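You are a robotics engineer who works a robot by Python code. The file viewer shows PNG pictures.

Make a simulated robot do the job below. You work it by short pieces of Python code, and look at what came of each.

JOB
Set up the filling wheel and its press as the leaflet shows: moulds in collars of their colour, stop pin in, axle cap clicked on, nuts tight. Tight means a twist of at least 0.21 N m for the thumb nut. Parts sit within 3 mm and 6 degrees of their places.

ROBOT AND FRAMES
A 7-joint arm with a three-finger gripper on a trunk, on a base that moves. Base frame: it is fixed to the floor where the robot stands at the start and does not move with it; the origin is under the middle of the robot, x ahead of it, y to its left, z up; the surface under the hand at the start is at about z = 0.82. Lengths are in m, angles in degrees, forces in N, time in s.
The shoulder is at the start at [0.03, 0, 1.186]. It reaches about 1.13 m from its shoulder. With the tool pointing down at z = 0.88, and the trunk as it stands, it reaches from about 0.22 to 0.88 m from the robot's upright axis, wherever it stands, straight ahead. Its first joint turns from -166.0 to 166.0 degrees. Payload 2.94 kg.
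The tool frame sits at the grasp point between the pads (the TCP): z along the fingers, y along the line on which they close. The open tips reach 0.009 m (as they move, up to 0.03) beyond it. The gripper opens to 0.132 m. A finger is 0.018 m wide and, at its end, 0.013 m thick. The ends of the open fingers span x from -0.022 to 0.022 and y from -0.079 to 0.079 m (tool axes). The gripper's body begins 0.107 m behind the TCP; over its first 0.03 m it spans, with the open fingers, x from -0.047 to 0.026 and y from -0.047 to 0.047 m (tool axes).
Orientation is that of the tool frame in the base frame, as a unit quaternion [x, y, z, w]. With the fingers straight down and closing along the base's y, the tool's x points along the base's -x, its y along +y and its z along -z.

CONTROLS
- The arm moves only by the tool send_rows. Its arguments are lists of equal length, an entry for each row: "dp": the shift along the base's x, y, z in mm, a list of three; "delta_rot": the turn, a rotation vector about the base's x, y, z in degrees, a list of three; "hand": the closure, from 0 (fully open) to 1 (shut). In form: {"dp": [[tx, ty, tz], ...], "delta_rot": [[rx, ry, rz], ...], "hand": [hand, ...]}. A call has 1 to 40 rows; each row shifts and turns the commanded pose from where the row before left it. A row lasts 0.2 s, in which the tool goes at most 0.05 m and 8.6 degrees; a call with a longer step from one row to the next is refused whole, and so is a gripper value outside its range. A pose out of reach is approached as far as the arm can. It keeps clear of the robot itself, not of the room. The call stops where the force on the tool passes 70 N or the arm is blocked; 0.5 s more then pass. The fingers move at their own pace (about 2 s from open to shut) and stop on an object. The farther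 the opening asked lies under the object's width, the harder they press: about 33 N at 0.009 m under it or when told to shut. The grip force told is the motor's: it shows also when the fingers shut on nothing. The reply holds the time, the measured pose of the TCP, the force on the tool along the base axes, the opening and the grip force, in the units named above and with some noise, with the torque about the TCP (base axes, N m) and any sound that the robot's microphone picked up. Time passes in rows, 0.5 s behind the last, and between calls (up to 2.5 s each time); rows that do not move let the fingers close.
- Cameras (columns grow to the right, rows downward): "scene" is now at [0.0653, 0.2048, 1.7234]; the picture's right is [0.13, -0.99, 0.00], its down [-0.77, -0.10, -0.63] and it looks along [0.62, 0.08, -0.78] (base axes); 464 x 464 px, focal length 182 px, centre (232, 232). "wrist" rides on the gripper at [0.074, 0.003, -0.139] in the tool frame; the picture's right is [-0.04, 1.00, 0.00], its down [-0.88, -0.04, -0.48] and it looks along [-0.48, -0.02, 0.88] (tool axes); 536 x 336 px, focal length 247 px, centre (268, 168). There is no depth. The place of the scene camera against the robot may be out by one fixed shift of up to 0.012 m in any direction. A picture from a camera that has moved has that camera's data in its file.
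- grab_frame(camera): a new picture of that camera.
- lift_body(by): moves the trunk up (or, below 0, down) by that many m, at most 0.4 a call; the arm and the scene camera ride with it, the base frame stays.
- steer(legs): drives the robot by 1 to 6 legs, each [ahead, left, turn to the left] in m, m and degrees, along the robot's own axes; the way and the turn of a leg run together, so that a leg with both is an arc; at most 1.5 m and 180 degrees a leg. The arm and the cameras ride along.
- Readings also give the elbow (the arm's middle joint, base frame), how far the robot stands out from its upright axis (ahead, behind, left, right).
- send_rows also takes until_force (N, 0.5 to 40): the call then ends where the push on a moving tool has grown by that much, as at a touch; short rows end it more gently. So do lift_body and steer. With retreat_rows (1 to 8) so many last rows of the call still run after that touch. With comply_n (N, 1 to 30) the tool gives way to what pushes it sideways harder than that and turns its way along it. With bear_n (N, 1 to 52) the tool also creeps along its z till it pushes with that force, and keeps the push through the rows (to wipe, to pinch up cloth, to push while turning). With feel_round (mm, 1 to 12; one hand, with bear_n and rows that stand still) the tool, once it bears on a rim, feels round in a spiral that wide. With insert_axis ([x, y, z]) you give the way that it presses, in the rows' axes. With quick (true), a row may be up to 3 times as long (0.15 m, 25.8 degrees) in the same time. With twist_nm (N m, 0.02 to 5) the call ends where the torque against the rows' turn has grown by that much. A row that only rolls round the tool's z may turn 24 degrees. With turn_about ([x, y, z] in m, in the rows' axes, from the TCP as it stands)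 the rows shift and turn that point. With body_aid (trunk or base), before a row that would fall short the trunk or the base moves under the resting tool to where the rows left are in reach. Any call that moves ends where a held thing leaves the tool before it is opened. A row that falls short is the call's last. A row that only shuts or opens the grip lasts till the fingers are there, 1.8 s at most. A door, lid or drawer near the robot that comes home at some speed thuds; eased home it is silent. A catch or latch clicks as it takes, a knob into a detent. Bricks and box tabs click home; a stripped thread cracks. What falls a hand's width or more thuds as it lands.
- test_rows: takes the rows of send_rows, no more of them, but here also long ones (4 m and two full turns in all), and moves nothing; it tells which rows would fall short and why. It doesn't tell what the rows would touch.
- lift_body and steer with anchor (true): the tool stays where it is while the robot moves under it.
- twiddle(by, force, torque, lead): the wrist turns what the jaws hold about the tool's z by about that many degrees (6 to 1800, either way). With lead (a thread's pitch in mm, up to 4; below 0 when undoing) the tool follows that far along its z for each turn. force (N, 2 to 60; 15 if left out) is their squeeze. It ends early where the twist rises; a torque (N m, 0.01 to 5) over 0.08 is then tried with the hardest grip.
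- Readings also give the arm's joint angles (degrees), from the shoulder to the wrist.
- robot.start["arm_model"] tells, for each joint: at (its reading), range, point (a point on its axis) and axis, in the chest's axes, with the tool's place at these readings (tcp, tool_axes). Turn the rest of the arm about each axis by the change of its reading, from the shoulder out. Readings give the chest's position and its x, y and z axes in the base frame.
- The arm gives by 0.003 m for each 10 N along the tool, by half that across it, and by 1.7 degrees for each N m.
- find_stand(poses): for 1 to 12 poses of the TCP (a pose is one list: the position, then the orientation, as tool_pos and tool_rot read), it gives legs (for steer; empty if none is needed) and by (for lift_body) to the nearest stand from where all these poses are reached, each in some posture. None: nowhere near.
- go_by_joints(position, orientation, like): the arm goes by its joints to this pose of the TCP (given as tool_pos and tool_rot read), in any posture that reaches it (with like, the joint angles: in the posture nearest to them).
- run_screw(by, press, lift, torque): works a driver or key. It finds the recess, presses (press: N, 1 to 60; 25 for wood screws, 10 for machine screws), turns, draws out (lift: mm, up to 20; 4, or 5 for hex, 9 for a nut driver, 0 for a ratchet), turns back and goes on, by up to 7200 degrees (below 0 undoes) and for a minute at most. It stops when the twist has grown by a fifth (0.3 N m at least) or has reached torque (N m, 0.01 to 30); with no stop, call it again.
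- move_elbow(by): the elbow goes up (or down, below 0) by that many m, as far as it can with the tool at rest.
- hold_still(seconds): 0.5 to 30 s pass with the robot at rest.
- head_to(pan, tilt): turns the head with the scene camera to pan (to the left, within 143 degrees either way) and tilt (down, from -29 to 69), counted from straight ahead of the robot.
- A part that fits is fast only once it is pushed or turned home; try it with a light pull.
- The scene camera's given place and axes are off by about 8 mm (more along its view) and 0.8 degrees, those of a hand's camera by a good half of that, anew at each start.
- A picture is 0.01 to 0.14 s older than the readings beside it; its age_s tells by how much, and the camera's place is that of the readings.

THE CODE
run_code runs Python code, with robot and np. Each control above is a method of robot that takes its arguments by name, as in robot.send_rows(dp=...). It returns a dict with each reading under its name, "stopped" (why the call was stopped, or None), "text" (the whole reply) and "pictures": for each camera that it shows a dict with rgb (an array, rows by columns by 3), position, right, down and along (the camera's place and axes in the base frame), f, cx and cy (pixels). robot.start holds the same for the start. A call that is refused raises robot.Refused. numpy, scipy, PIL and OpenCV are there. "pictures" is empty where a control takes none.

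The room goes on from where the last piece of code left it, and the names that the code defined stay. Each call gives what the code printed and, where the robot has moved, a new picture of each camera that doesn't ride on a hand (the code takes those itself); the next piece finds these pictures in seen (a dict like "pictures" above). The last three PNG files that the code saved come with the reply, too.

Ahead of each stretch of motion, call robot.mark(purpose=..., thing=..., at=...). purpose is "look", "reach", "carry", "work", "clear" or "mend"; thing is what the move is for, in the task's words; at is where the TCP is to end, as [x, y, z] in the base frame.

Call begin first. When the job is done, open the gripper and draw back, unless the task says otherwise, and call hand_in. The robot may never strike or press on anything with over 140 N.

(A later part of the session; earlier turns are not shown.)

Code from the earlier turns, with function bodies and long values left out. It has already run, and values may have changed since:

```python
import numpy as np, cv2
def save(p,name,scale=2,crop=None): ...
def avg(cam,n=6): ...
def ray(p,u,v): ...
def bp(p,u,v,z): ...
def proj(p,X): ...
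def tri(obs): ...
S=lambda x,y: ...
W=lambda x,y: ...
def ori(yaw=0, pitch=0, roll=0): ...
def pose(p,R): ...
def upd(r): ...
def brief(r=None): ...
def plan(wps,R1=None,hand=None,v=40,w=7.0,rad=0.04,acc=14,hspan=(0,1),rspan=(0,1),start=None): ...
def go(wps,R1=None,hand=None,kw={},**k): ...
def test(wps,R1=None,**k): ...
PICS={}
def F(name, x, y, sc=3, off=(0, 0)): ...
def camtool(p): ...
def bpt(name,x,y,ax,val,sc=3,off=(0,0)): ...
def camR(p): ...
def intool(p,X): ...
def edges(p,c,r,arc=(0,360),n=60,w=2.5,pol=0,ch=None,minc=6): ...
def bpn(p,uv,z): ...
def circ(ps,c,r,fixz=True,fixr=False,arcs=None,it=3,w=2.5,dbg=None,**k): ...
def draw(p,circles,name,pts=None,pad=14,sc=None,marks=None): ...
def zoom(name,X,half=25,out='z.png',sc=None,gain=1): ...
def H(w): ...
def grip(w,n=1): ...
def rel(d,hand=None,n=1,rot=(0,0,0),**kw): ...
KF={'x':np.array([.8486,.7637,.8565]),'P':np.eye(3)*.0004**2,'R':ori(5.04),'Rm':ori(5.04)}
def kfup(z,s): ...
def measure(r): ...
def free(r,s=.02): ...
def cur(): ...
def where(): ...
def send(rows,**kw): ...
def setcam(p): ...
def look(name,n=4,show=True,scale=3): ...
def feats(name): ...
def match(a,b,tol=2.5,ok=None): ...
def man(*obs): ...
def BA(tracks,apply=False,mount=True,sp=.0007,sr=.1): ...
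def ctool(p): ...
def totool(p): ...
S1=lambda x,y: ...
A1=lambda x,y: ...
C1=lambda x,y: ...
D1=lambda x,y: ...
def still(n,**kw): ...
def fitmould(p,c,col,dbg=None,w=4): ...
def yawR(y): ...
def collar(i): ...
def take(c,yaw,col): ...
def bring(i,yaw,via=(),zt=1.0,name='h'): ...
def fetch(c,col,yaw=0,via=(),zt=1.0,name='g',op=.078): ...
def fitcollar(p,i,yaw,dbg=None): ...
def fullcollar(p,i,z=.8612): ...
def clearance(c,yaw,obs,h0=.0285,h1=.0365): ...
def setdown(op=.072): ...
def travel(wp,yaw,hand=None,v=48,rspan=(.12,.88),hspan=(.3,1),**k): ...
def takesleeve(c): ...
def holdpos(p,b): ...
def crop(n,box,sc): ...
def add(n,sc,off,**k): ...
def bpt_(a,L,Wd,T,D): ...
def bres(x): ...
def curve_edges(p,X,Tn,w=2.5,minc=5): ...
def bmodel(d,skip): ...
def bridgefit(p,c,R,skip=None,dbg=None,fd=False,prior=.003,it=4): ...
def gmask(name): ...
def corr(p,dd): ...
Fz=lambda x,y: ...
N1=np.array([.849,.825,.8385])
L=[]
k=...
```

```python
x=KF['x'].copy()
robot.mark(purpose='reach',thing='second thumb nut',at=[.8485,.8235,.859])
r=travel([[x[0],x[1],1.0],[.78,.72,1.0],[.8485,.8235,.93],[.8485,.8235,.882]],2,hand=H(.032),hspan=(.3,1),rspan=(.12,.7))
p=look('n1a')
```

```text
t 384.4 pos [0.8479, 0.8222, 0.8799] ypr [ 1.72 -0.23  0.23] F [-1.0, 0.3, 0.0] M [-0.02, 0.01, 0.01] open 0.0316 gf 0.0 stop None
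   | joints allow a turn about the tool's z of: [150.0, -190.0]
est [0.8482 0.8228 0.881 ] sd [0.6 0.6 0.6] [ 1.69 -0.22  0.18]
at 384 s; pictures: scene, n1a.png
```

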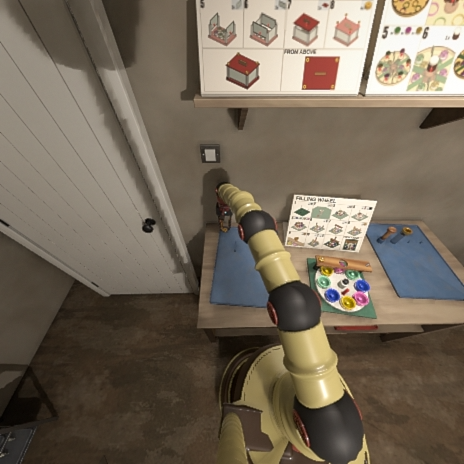

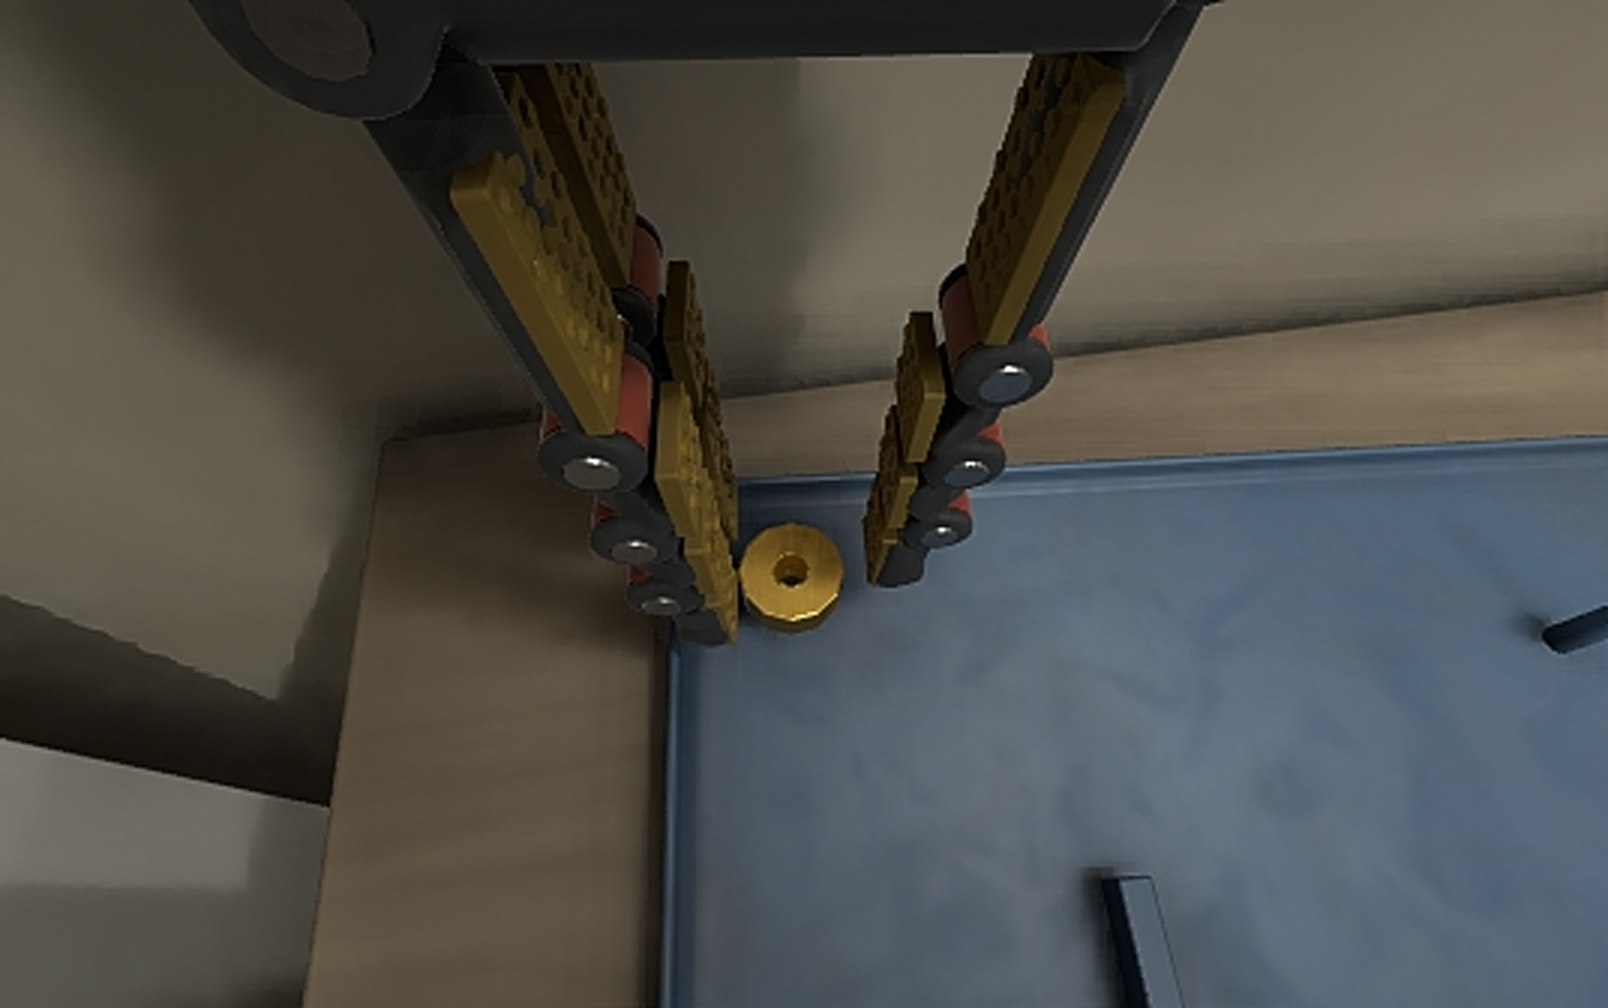

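```python
p=PICS['n1a'];q=totool(p)
zoom('n1a',(775,590),42,'z.png',gain=1.7)
c,r_=circ(p,bp(*F('n1a',792,570),.8378),.0135);print(c-p['t'],intool(p,c))
for pt in [(671,680),(668,900)]: X=bp(*F('n1a',*pt),.8335);print('rim',X,intool(p,X))
```

```text
z.png sc 10 off (216, 154)
circle [0.8501 0.8259 0.8378] r 0.0136 n 60 med px 0.20
[ 0.0019  0.0031 -0.0432] [-0.0018  0.0029  0.0432]
rim [0.8225 0.8564 0.8335] [0.0248 0.0342 0.0475]
rim [0.7737 0.8536 0.8335] [0.0737 0.0328 0.0473]
at 384 s; pictures: z.png
```

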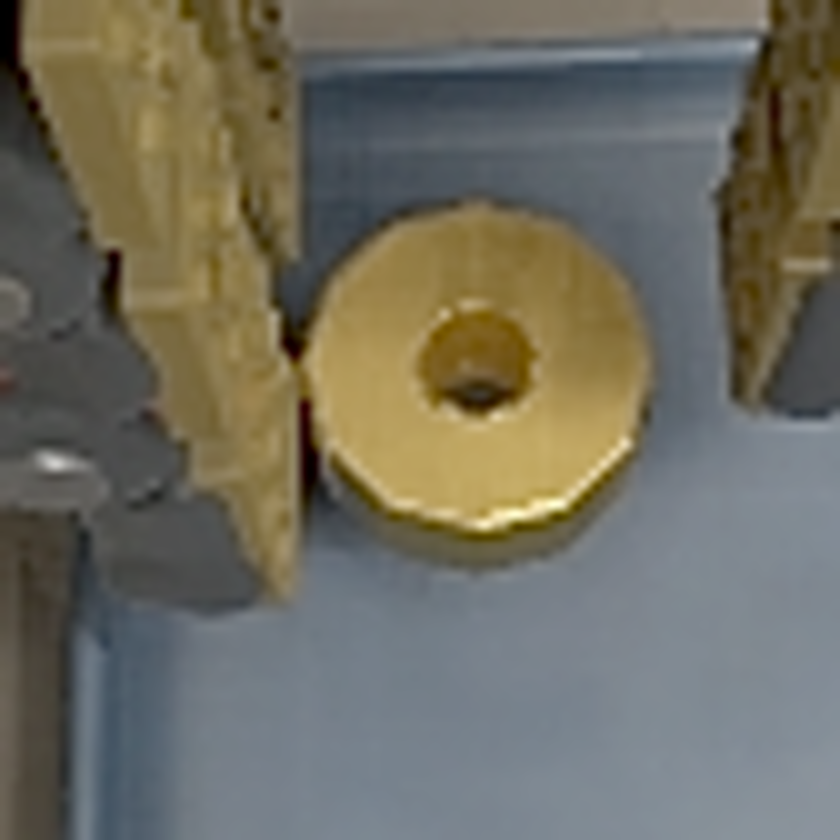

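```python
x=KF['x'].copy()
t=x+np.array([.0021,.0019,0])
r=go([[t[0],t[1],.873],[t[0],t[1],.8585]],v=5,rad=.003,kw=dict(until_force=4))
p=look('n1b')
c,r_=circ(p,bp(*F('n1b',797,535),.8378),.0135);print(c-p['t'],intool(p,c))
```

```text
t 385.9 pos [0.8506, 0.8242, 0.8594] ypr [ 1.72 -0.23  0.23] F [0.4, -0.6, 0.0] M [-0.01, 0.0, -0.02] open 0.0316 gf 0.2 stop None
   | joints allow a turn about the tool's z of: [150.0, -190.0]
est [0.8503 0.8248 0.8591] sd [0.4 0.4 0.4] [ 1.72 -0.24  0.19]
circle [0.8501 0.8258 0.8378] r 0.0136 n 60 med px 0.21
[-0.0002  0.001  -0.0213] [0.0003 0.0009 0.0213]
at 386 s; pictures: scene, n1b.png
```

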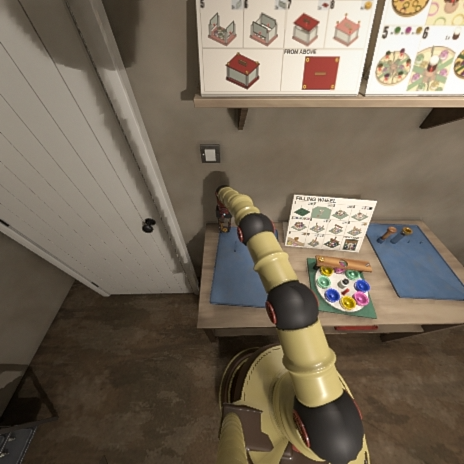

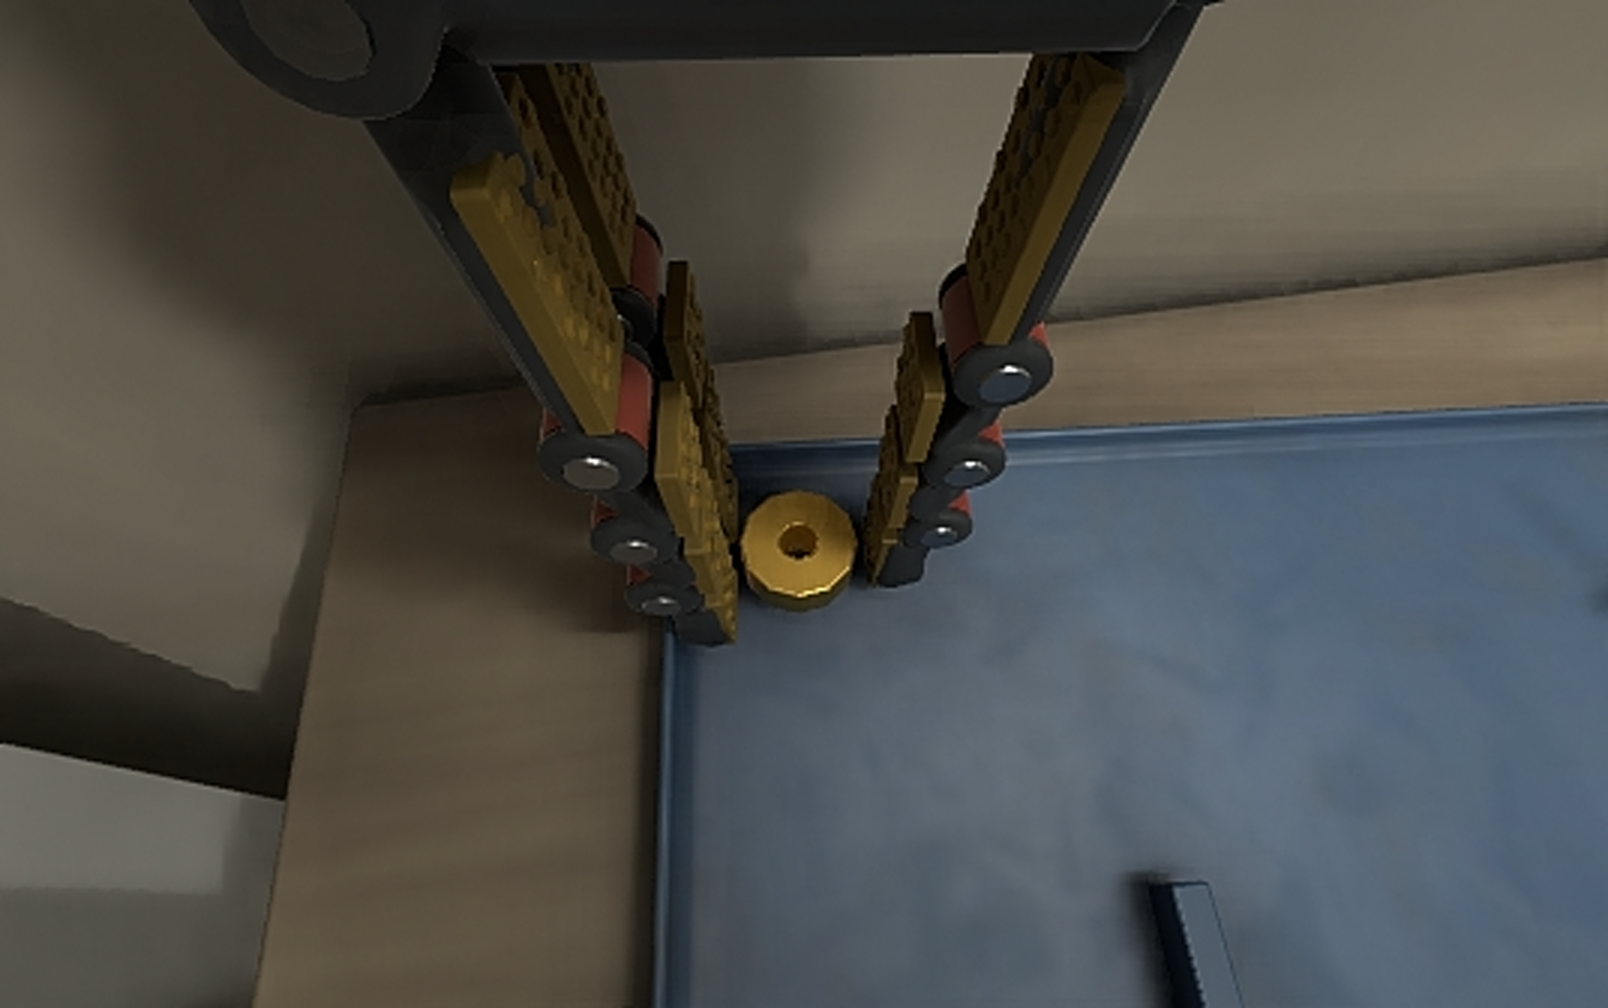

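```python
r=grip(.015)
p=look('n1c',show=False)
x=KF['x'].copy();zg1=x[2]
robot.mark(purpose='carry',thing='second thumb nut',at=[.645,.0963,.961])
Y=2
hv=np.array([.645,.0963])+yawR(Y).apply([.013,0,0])[:2]
r=travel([[x[0],x[1],.92],[.72,.60,1.005],[.665,.3,1.005],[hv[0],hv[1],.994]],Y,rspan=(.2,.9),rad=.08)
p=look('n1d')
```

```text
t 386.8 pos [0.8503, 0.824, 0.8591] ypr [ 1.72 -0.23  0.11] F [1.0, -1.3, -1.1] M [0.0, -0.01, 0.0] open 0.0268 gf 33.0 stop None
   | mean force: [0.04, -0.28, 0.13]
   | joints allow a turn about the tool's z of: [150.0, -190.0]
est [0.8503 0.8248 0.8593] sd [0.4 0.4 0.4] [ 1.72 -0.21  0.09]
t 392.1 pos [0.6575, 0.0977, 0.9941] ypr [ 1.72 -0.23  0.23] F [0.0, 0.5, -0.4] M [-0.03, -0.01, 0.01] open 0.0268 gf 32.2 stop None
   | joints allow a turn about the tool's z of: [210.0, -130.0]
est [0.6577 0.0977 0.9941] sd [0.5 0.5 0.5] [ 1.7  -0.19  0.18]
at 392 s; pictures: scene, n1d.png
```

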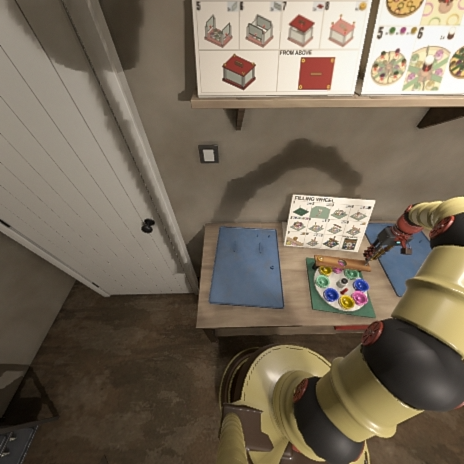

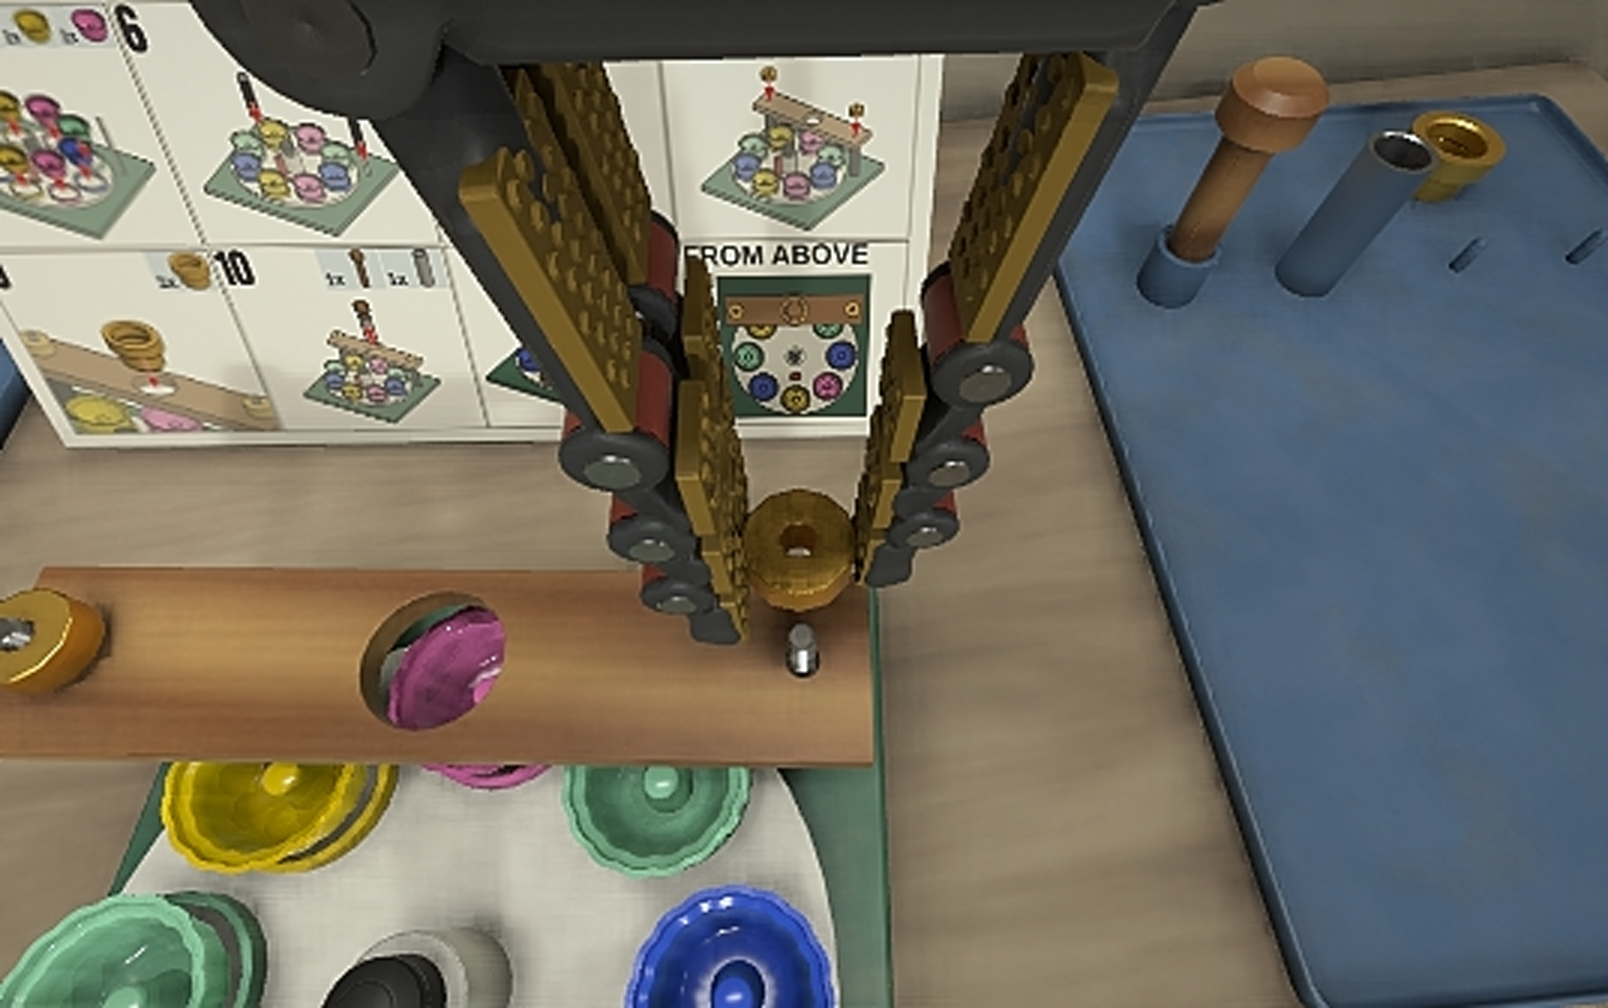

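```python
p=PICS['n1d'];q=totool(p)
zoom('n1d',(801,585),36,'z.png',gain=1.5)
zoom('n1d',(60,640),22,'z2.png',gain=1.3)
cn,rn=circ(totool(PICS['n1c']),bp(q,*F('n1d',798,540)[1:],-.0215),.0135,w=2)
cn,rn=circ(q,cn,.0135,w=2)
```

```text
z.png sc 12 off (231, 159)
z2.png sc 20 off (0, 191)
circle [ 0.0004  0.0008 -0.0215] r 0.0135 n 60 med px 0.23
circle [ 0.0003  0.0007 -0.0215] r 0.0137 n 56 med px 0.29
at 392 s; pictures: z.png, z2.png
```

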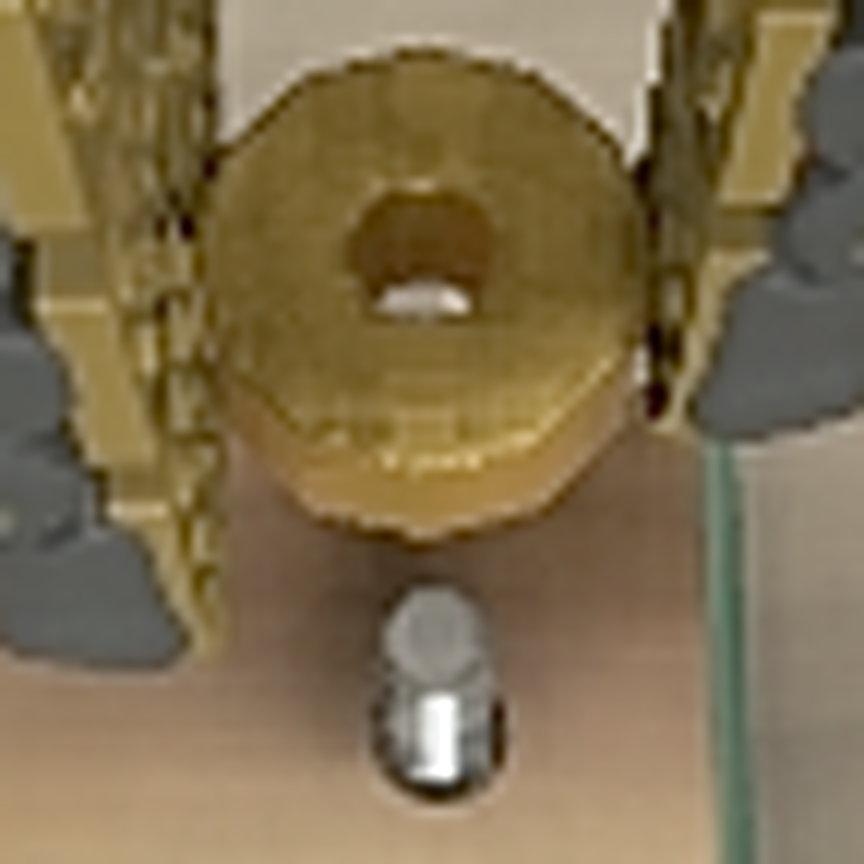

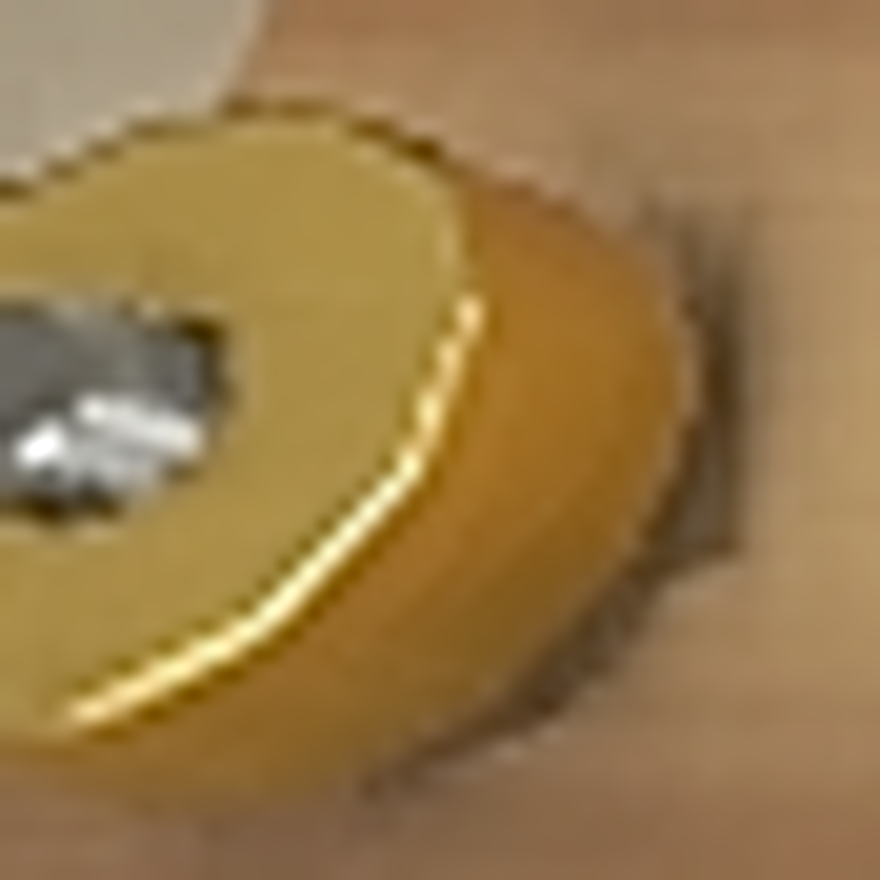

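```python
o=(231,159);Fz=lambda x,y:F('n1d',x,y,12,o)[1:]
P=bp(p,*Fz(433,634),.9405);Hh=bp(p,*Fz(439,735),.9205);print('post',P,'hole',Hh)
ch,rh=circ(p,bp(*F('n1d',433,660),.9205),.0208,dbg='d.png')
Lh=2*ch-Hh;print('left hole',Lh)
for pt in [(690,350),(660,520),(560,640),(420,760),(640,250)]:
    X=bp(*F('n1d',*pt,20,(0,191)),.9205);print(np.linalg.norm(X[:2]-Lh[:2]).round(4),end=' ')
print()
for zt in(.9325,.9335,.9345):
  print(zt,[np.linalg.norm(bp(*F('n1d',*pt,20,(0,191)),zt)[:2]-Lh[:2]).round(4) for pt in [(480,310),(420,480),(270,625),(80,725),(455,200),(300,110)]])
```

```text
post [0.6451 0.0985 0.9405] hole [0.6442 0.0982 0.9205]
circle [0.6466 0.2059 0.9205] r 0.0205 n 59 med px 0.11
left hole [0.6489 0.3135 0.9205]
0.0116 0.0093 0.0083 0.0099 0.0142 
0.9325 [np.float64(0.0114), np.float64(0.0102), np.float64(0.0097), np.float64(0.011), np.float64(0.0131), np.float64(0.0161)]
0.9335 [np.float64(0.0121), np.float64(0.0113), np.float64(0.0107), np.float64(0.0114), np.float64(0.0132), np.float64(0.0156)]
0.9345 [np.float64(0.0128), np.float64(0.0124), np.float64(0.0117), np.float64(0.012), np.float64(0.0135), np.float64(0.0151)]
at 392 s; pictures: d.png
```

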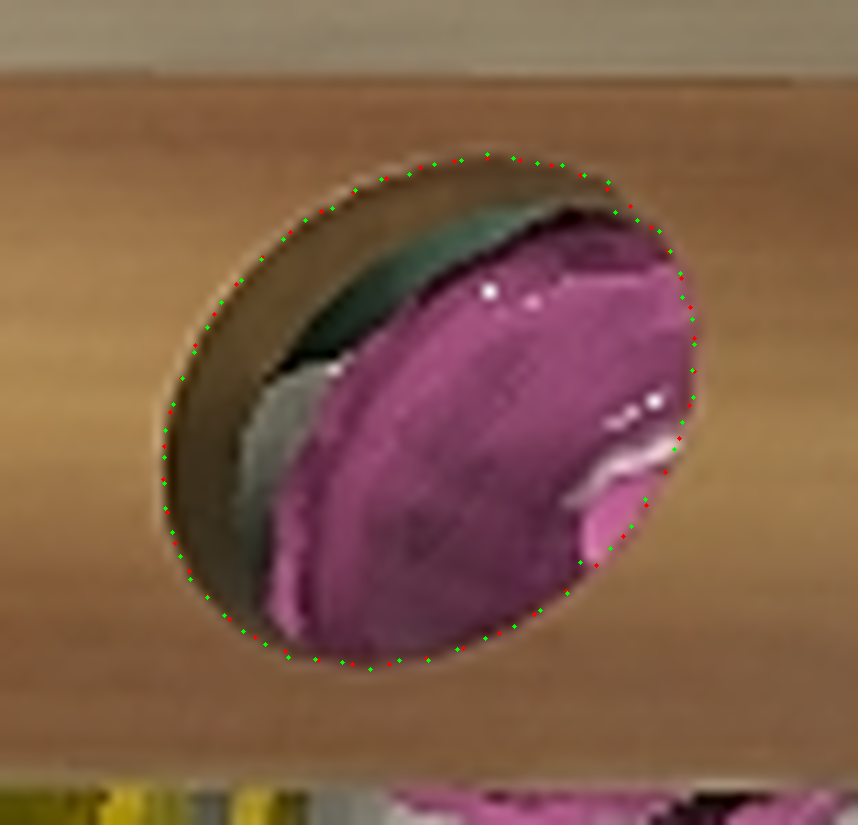

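```python
zt=-.0215
def depth(a,b,q=q,Fz=Fz):
    A=bp(q,*Fz(*a),zt);zs=np.linspace(-.022,-.045,231);B=[bp(q,*Fz(*b),z) for z in zs];i=np.argmin([abs(t[0]-A[0]) for t in B]);return zt-zs[i]
print('wall',depth((430,468),(428,541)),'bore',depth((422,190),(423,283)))
q2=totool(PICS['n2e']);Fz2=lambda x,y:F('n2e',x,y,12,(231,155))[1:]
print('wall',depth((440,468),(437,542),q2,Fz2),'bore',depth((426,192),(426,295),q2,Fz2))
zoom('b10',(30,92),20,'z.png')
zoom('b10',(80,215),32,'z2.png')
zoom('n2j',(100,735),20,'z3.png')
```

```text
wall 0.012000000000000004 bore 0.013200000000000003
wall 0.011799999999999998 bore 0.0143
z.png sc 22 off (0, 10)
z2.png sc 14 off (0, 39)
z3.png sc 22 off (13, 225)
at 392 s; pictures: z.png, z2.png, z3.png
```

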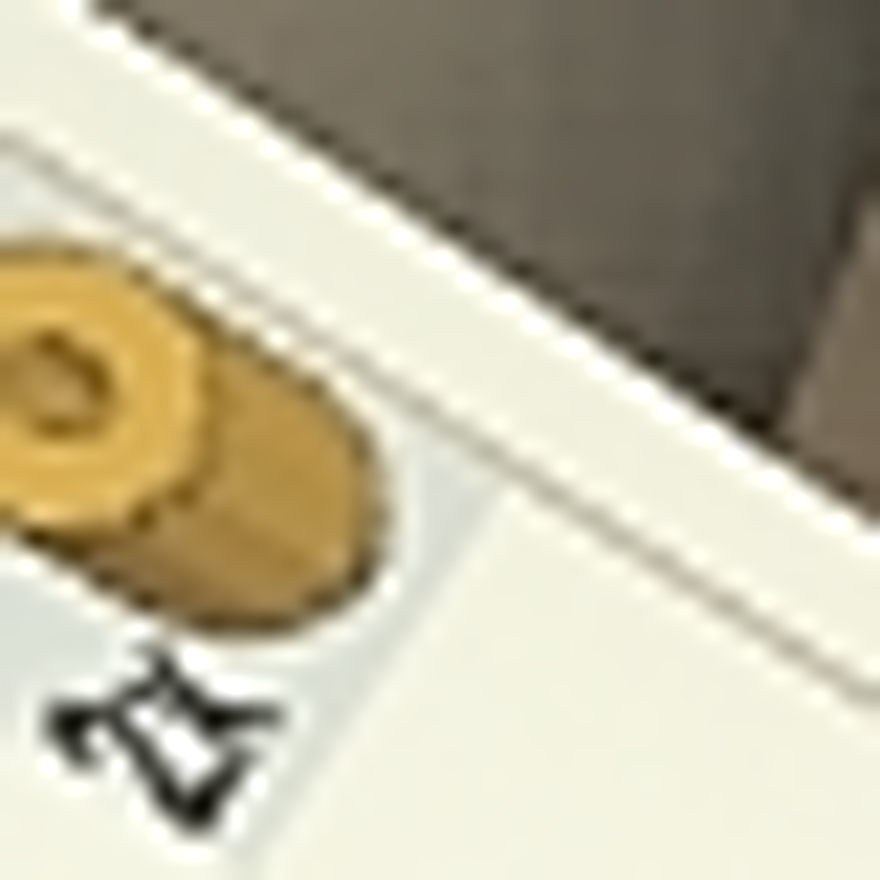

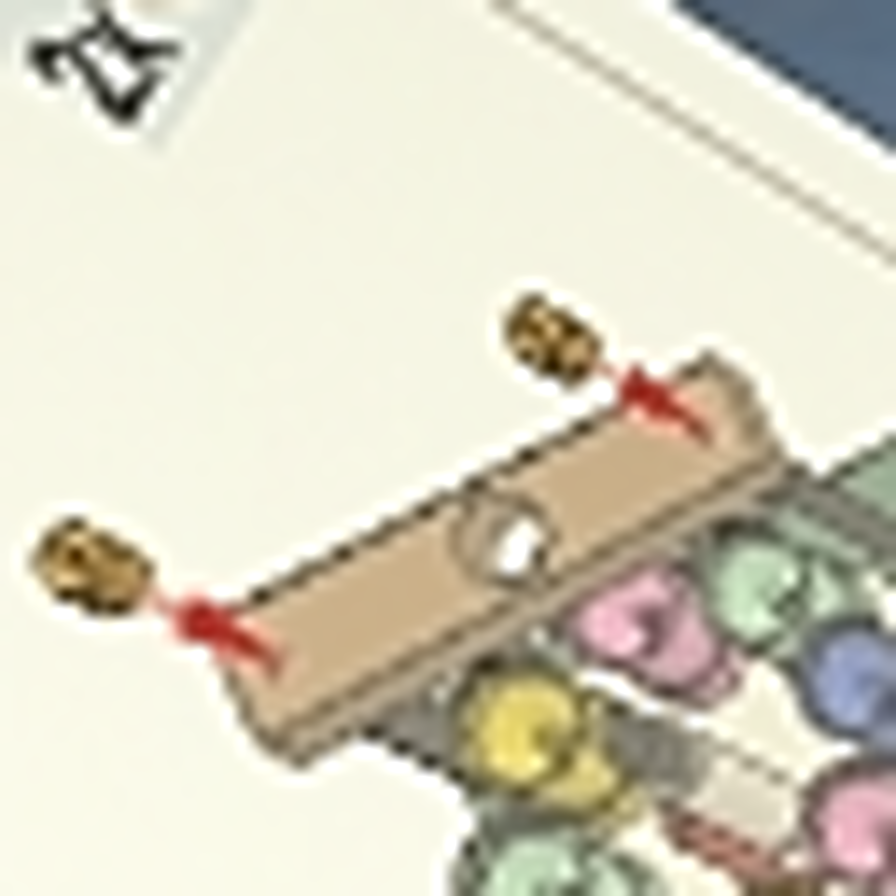

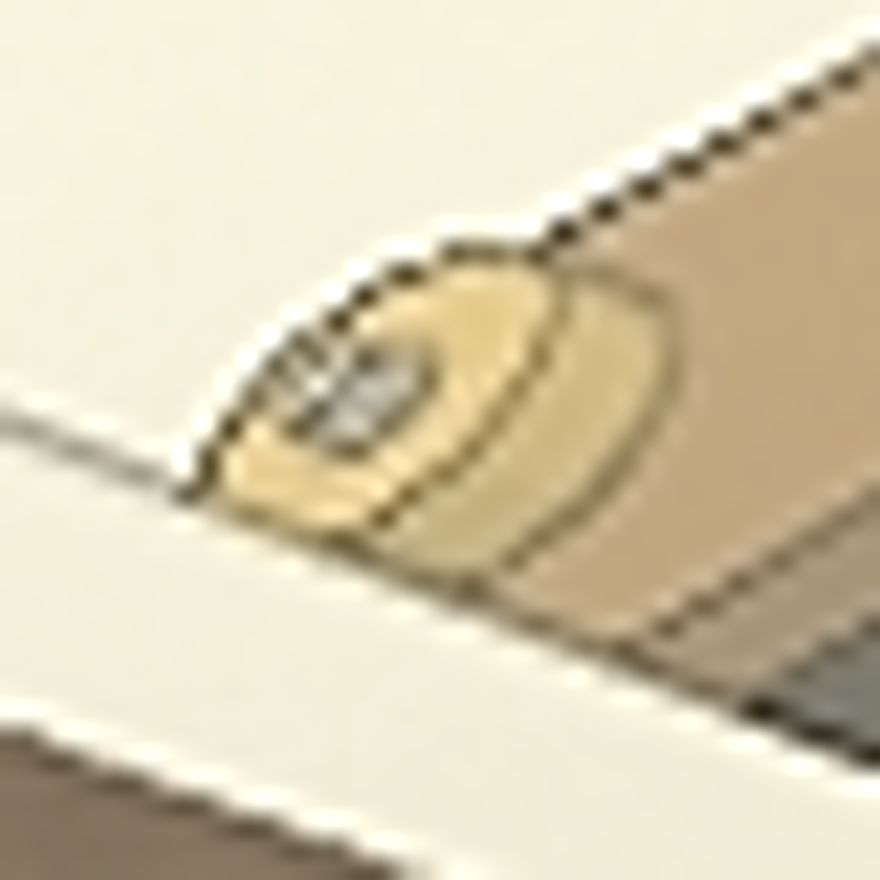

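```python
zoom('n2j',(799,545),26,'z.png',gain=1.3)
zoom('n2f',(162,590),16,'z2.png')
zoom('n2j',(402,560),14,'z3.png')
```

```text
z.png sc 17 off (240, 155)
z2.png sc 28 off (38, 180)
z3.png sc 32 off (120, 172)
at 392 s; pictures: z.png, z2.png, z3.png
```

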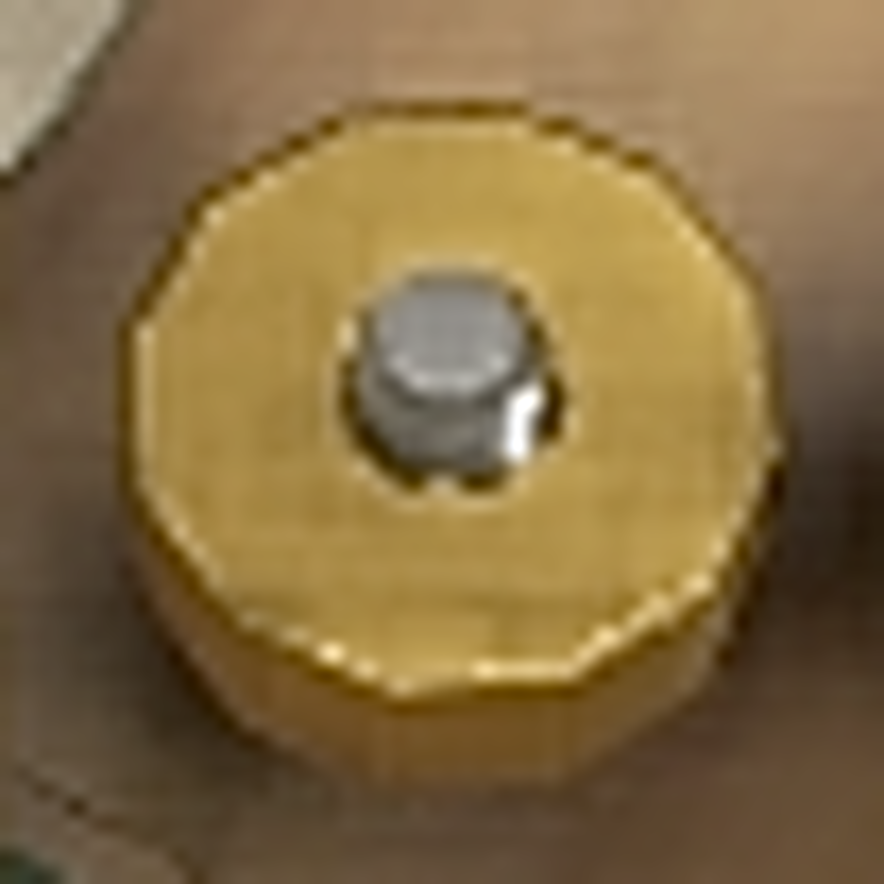

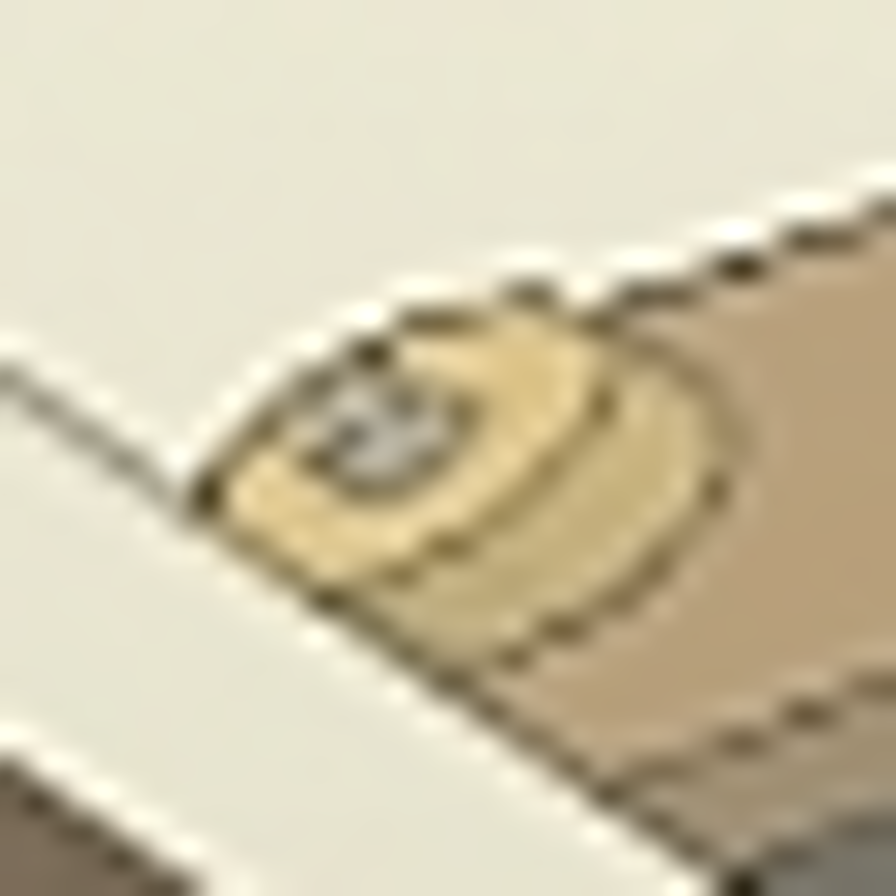

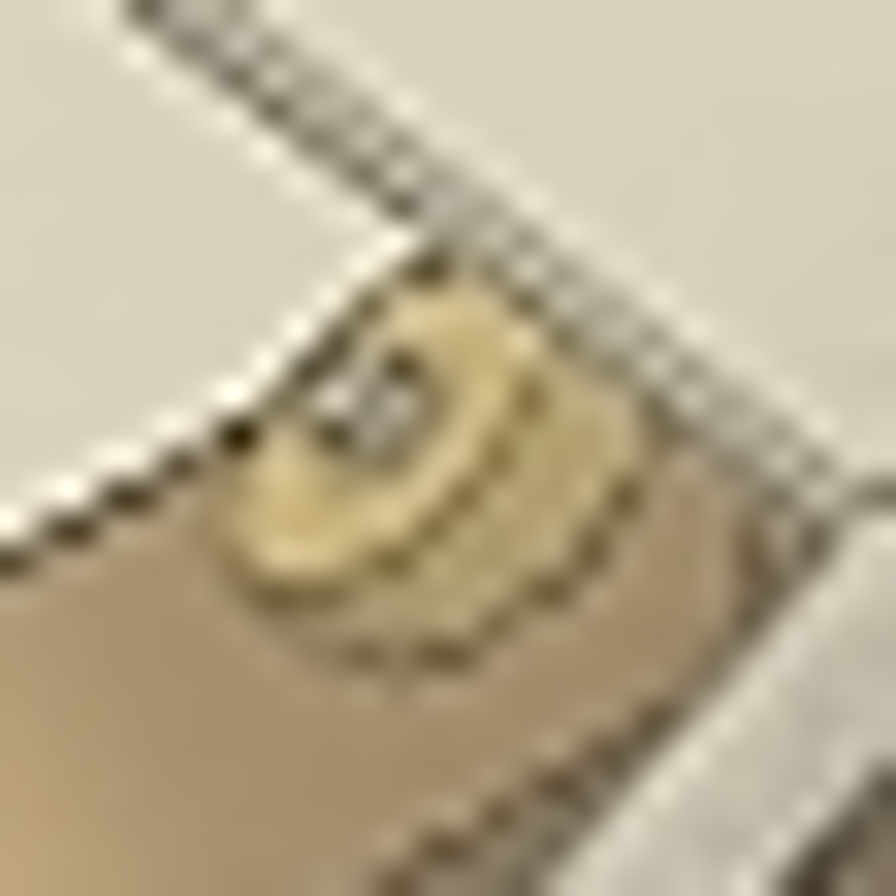

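```python
nb=np.array([-.0001,.0007,-.0337])
t=P-(holdpos(p,nb)-p['t'])
print(t)
r=go([[t[0],t[1],t[2]+.010],[t[0],t[1],t[2]+.005]],v=8,rad=.006)
r=go([[t[0],t[1],t[2]-.019]],v=3,kw=dict(until_force=4))
p2=look('n1e')
```

```text
[0.6451 0.0977 0.9742]
t 393.2 pos [0.6454, 0.0983, 0.9785] ypr [ 1.72 -0.23  0.23] F [0.6, -0.6, -0.8] M [0.03, 0.01, 0.01] open 0.0268 gf 33.0 stop None
   | joints allow a turn about the tool's z of: [210.0, -130.0]
est [0.6451 0.098  0.9791] sd [0.4 0.4 0.4] [ 1.73 -0.21  0.18]
t 394.5 pos [0.6448, 0.0956, 0.975] ypr [ 1.6  -0.    0.23] F [-1.8, -0.7, -1.7] M [-0.07, 0.07, -0.01] open 0.0268 gf 33.4 stop stopped in row 4: the force on the tool changed by as much as was asked; the commanded pose now lies on the row's line, as far along as the tool got
   | joints allow a turn about the tool's z of: [210.0, -130.0]
   | stopped in row 4: the force on the tool changed by as much as was asked; the commanded pose now lies on the row's line, as far along as the tool got
est [0.645  0.0974 0.9754] sd [0.4 0.4 0.6] [1.67 0.03 0.18]
at 394 s; pictures: scene, n1e.png
```

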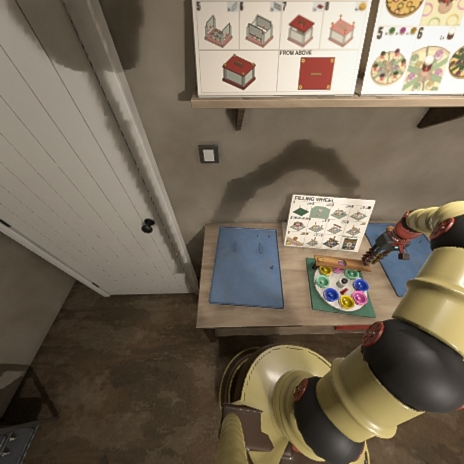

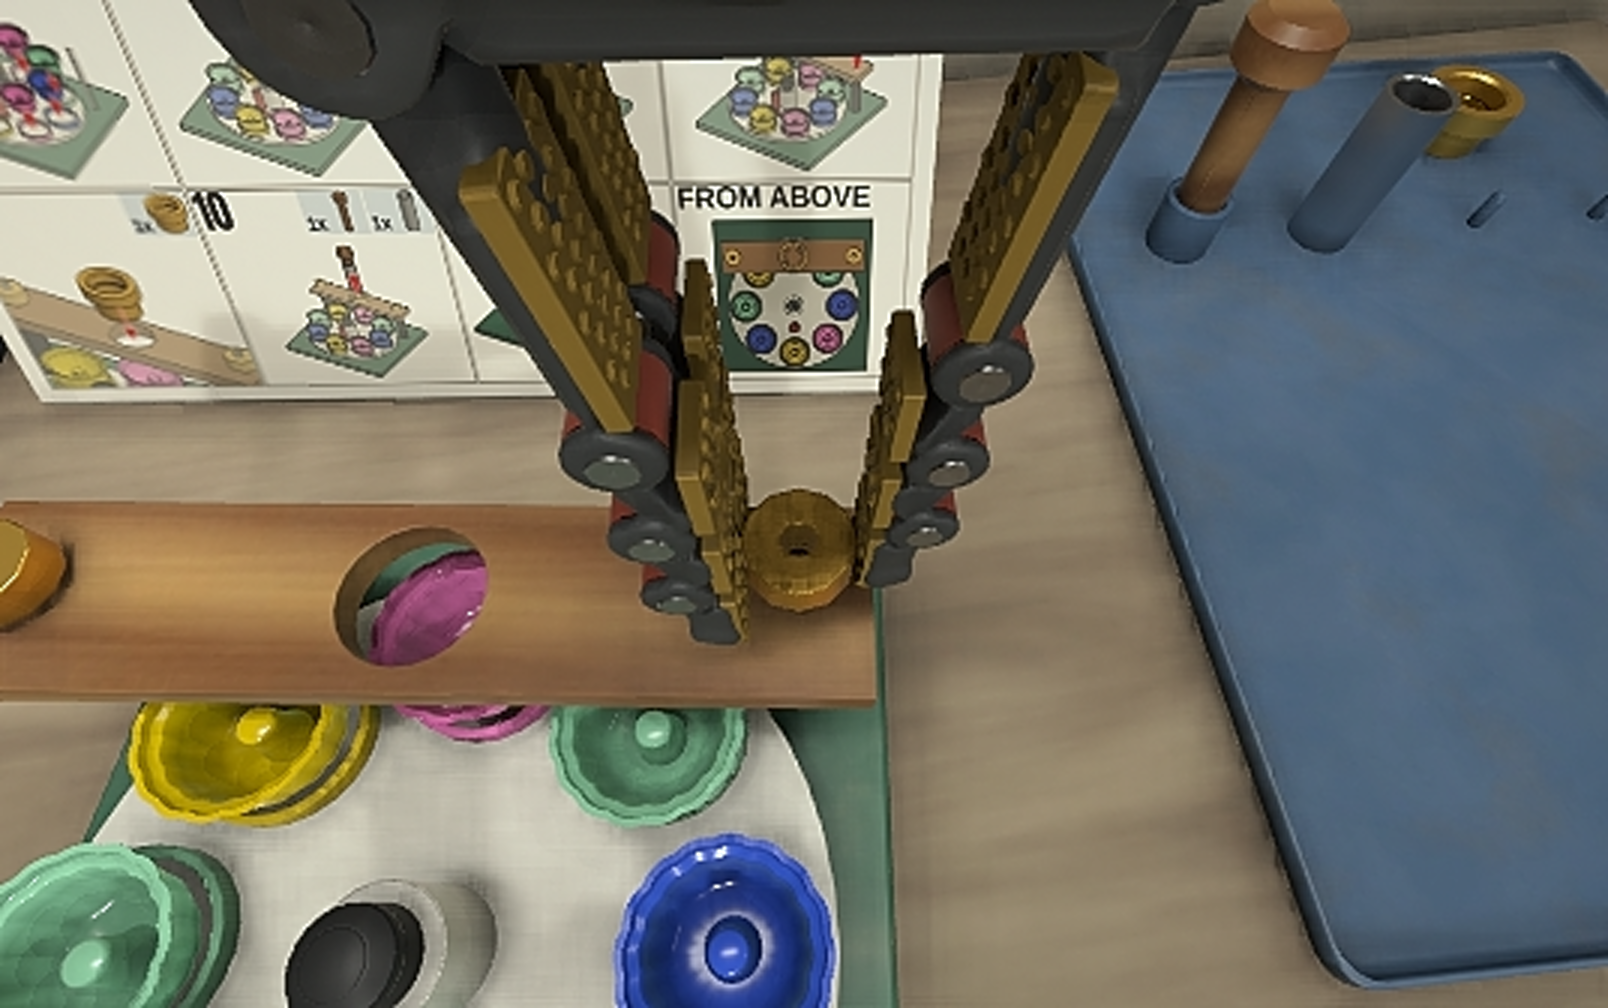

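```python
x=KF['x'].copy()
r=go([[x[0]-.0005,x[1]-.0005,x[2]-.0003],[x[0]-.0005,x[1]-.0005,.956]],v=2.5,rad=.0003,kw=dict(until_force=4.5))
p2=look('n1f')
```

```text
t 396.6 pos [0.6447, 0.0963, 0.9601] ypr [ 1.72 -0.12  0.11] F [0.2, 0.4, 0.2] M [0.02, -0.01, 0.0] open 0.0268 gf 32.8 stop stopped in row 8: the force on the tool changed by as much as was asked; the commanded pose now lies on the row's line, as far along as the tool got
   | joints allow a turn about the tool's z of: [210.0, -130.0]
   | stopped in row 8: the force on the tool changed by as much as was asked; the commanded pose now lies on the row's line, as far along as the tool got
est [0.6443 0.0967 0.96  ] sd [0.5 0.5 0.6] [ 1.7  -0.13  0.16]
at 397 s; pictures: scene, n1f.png
```

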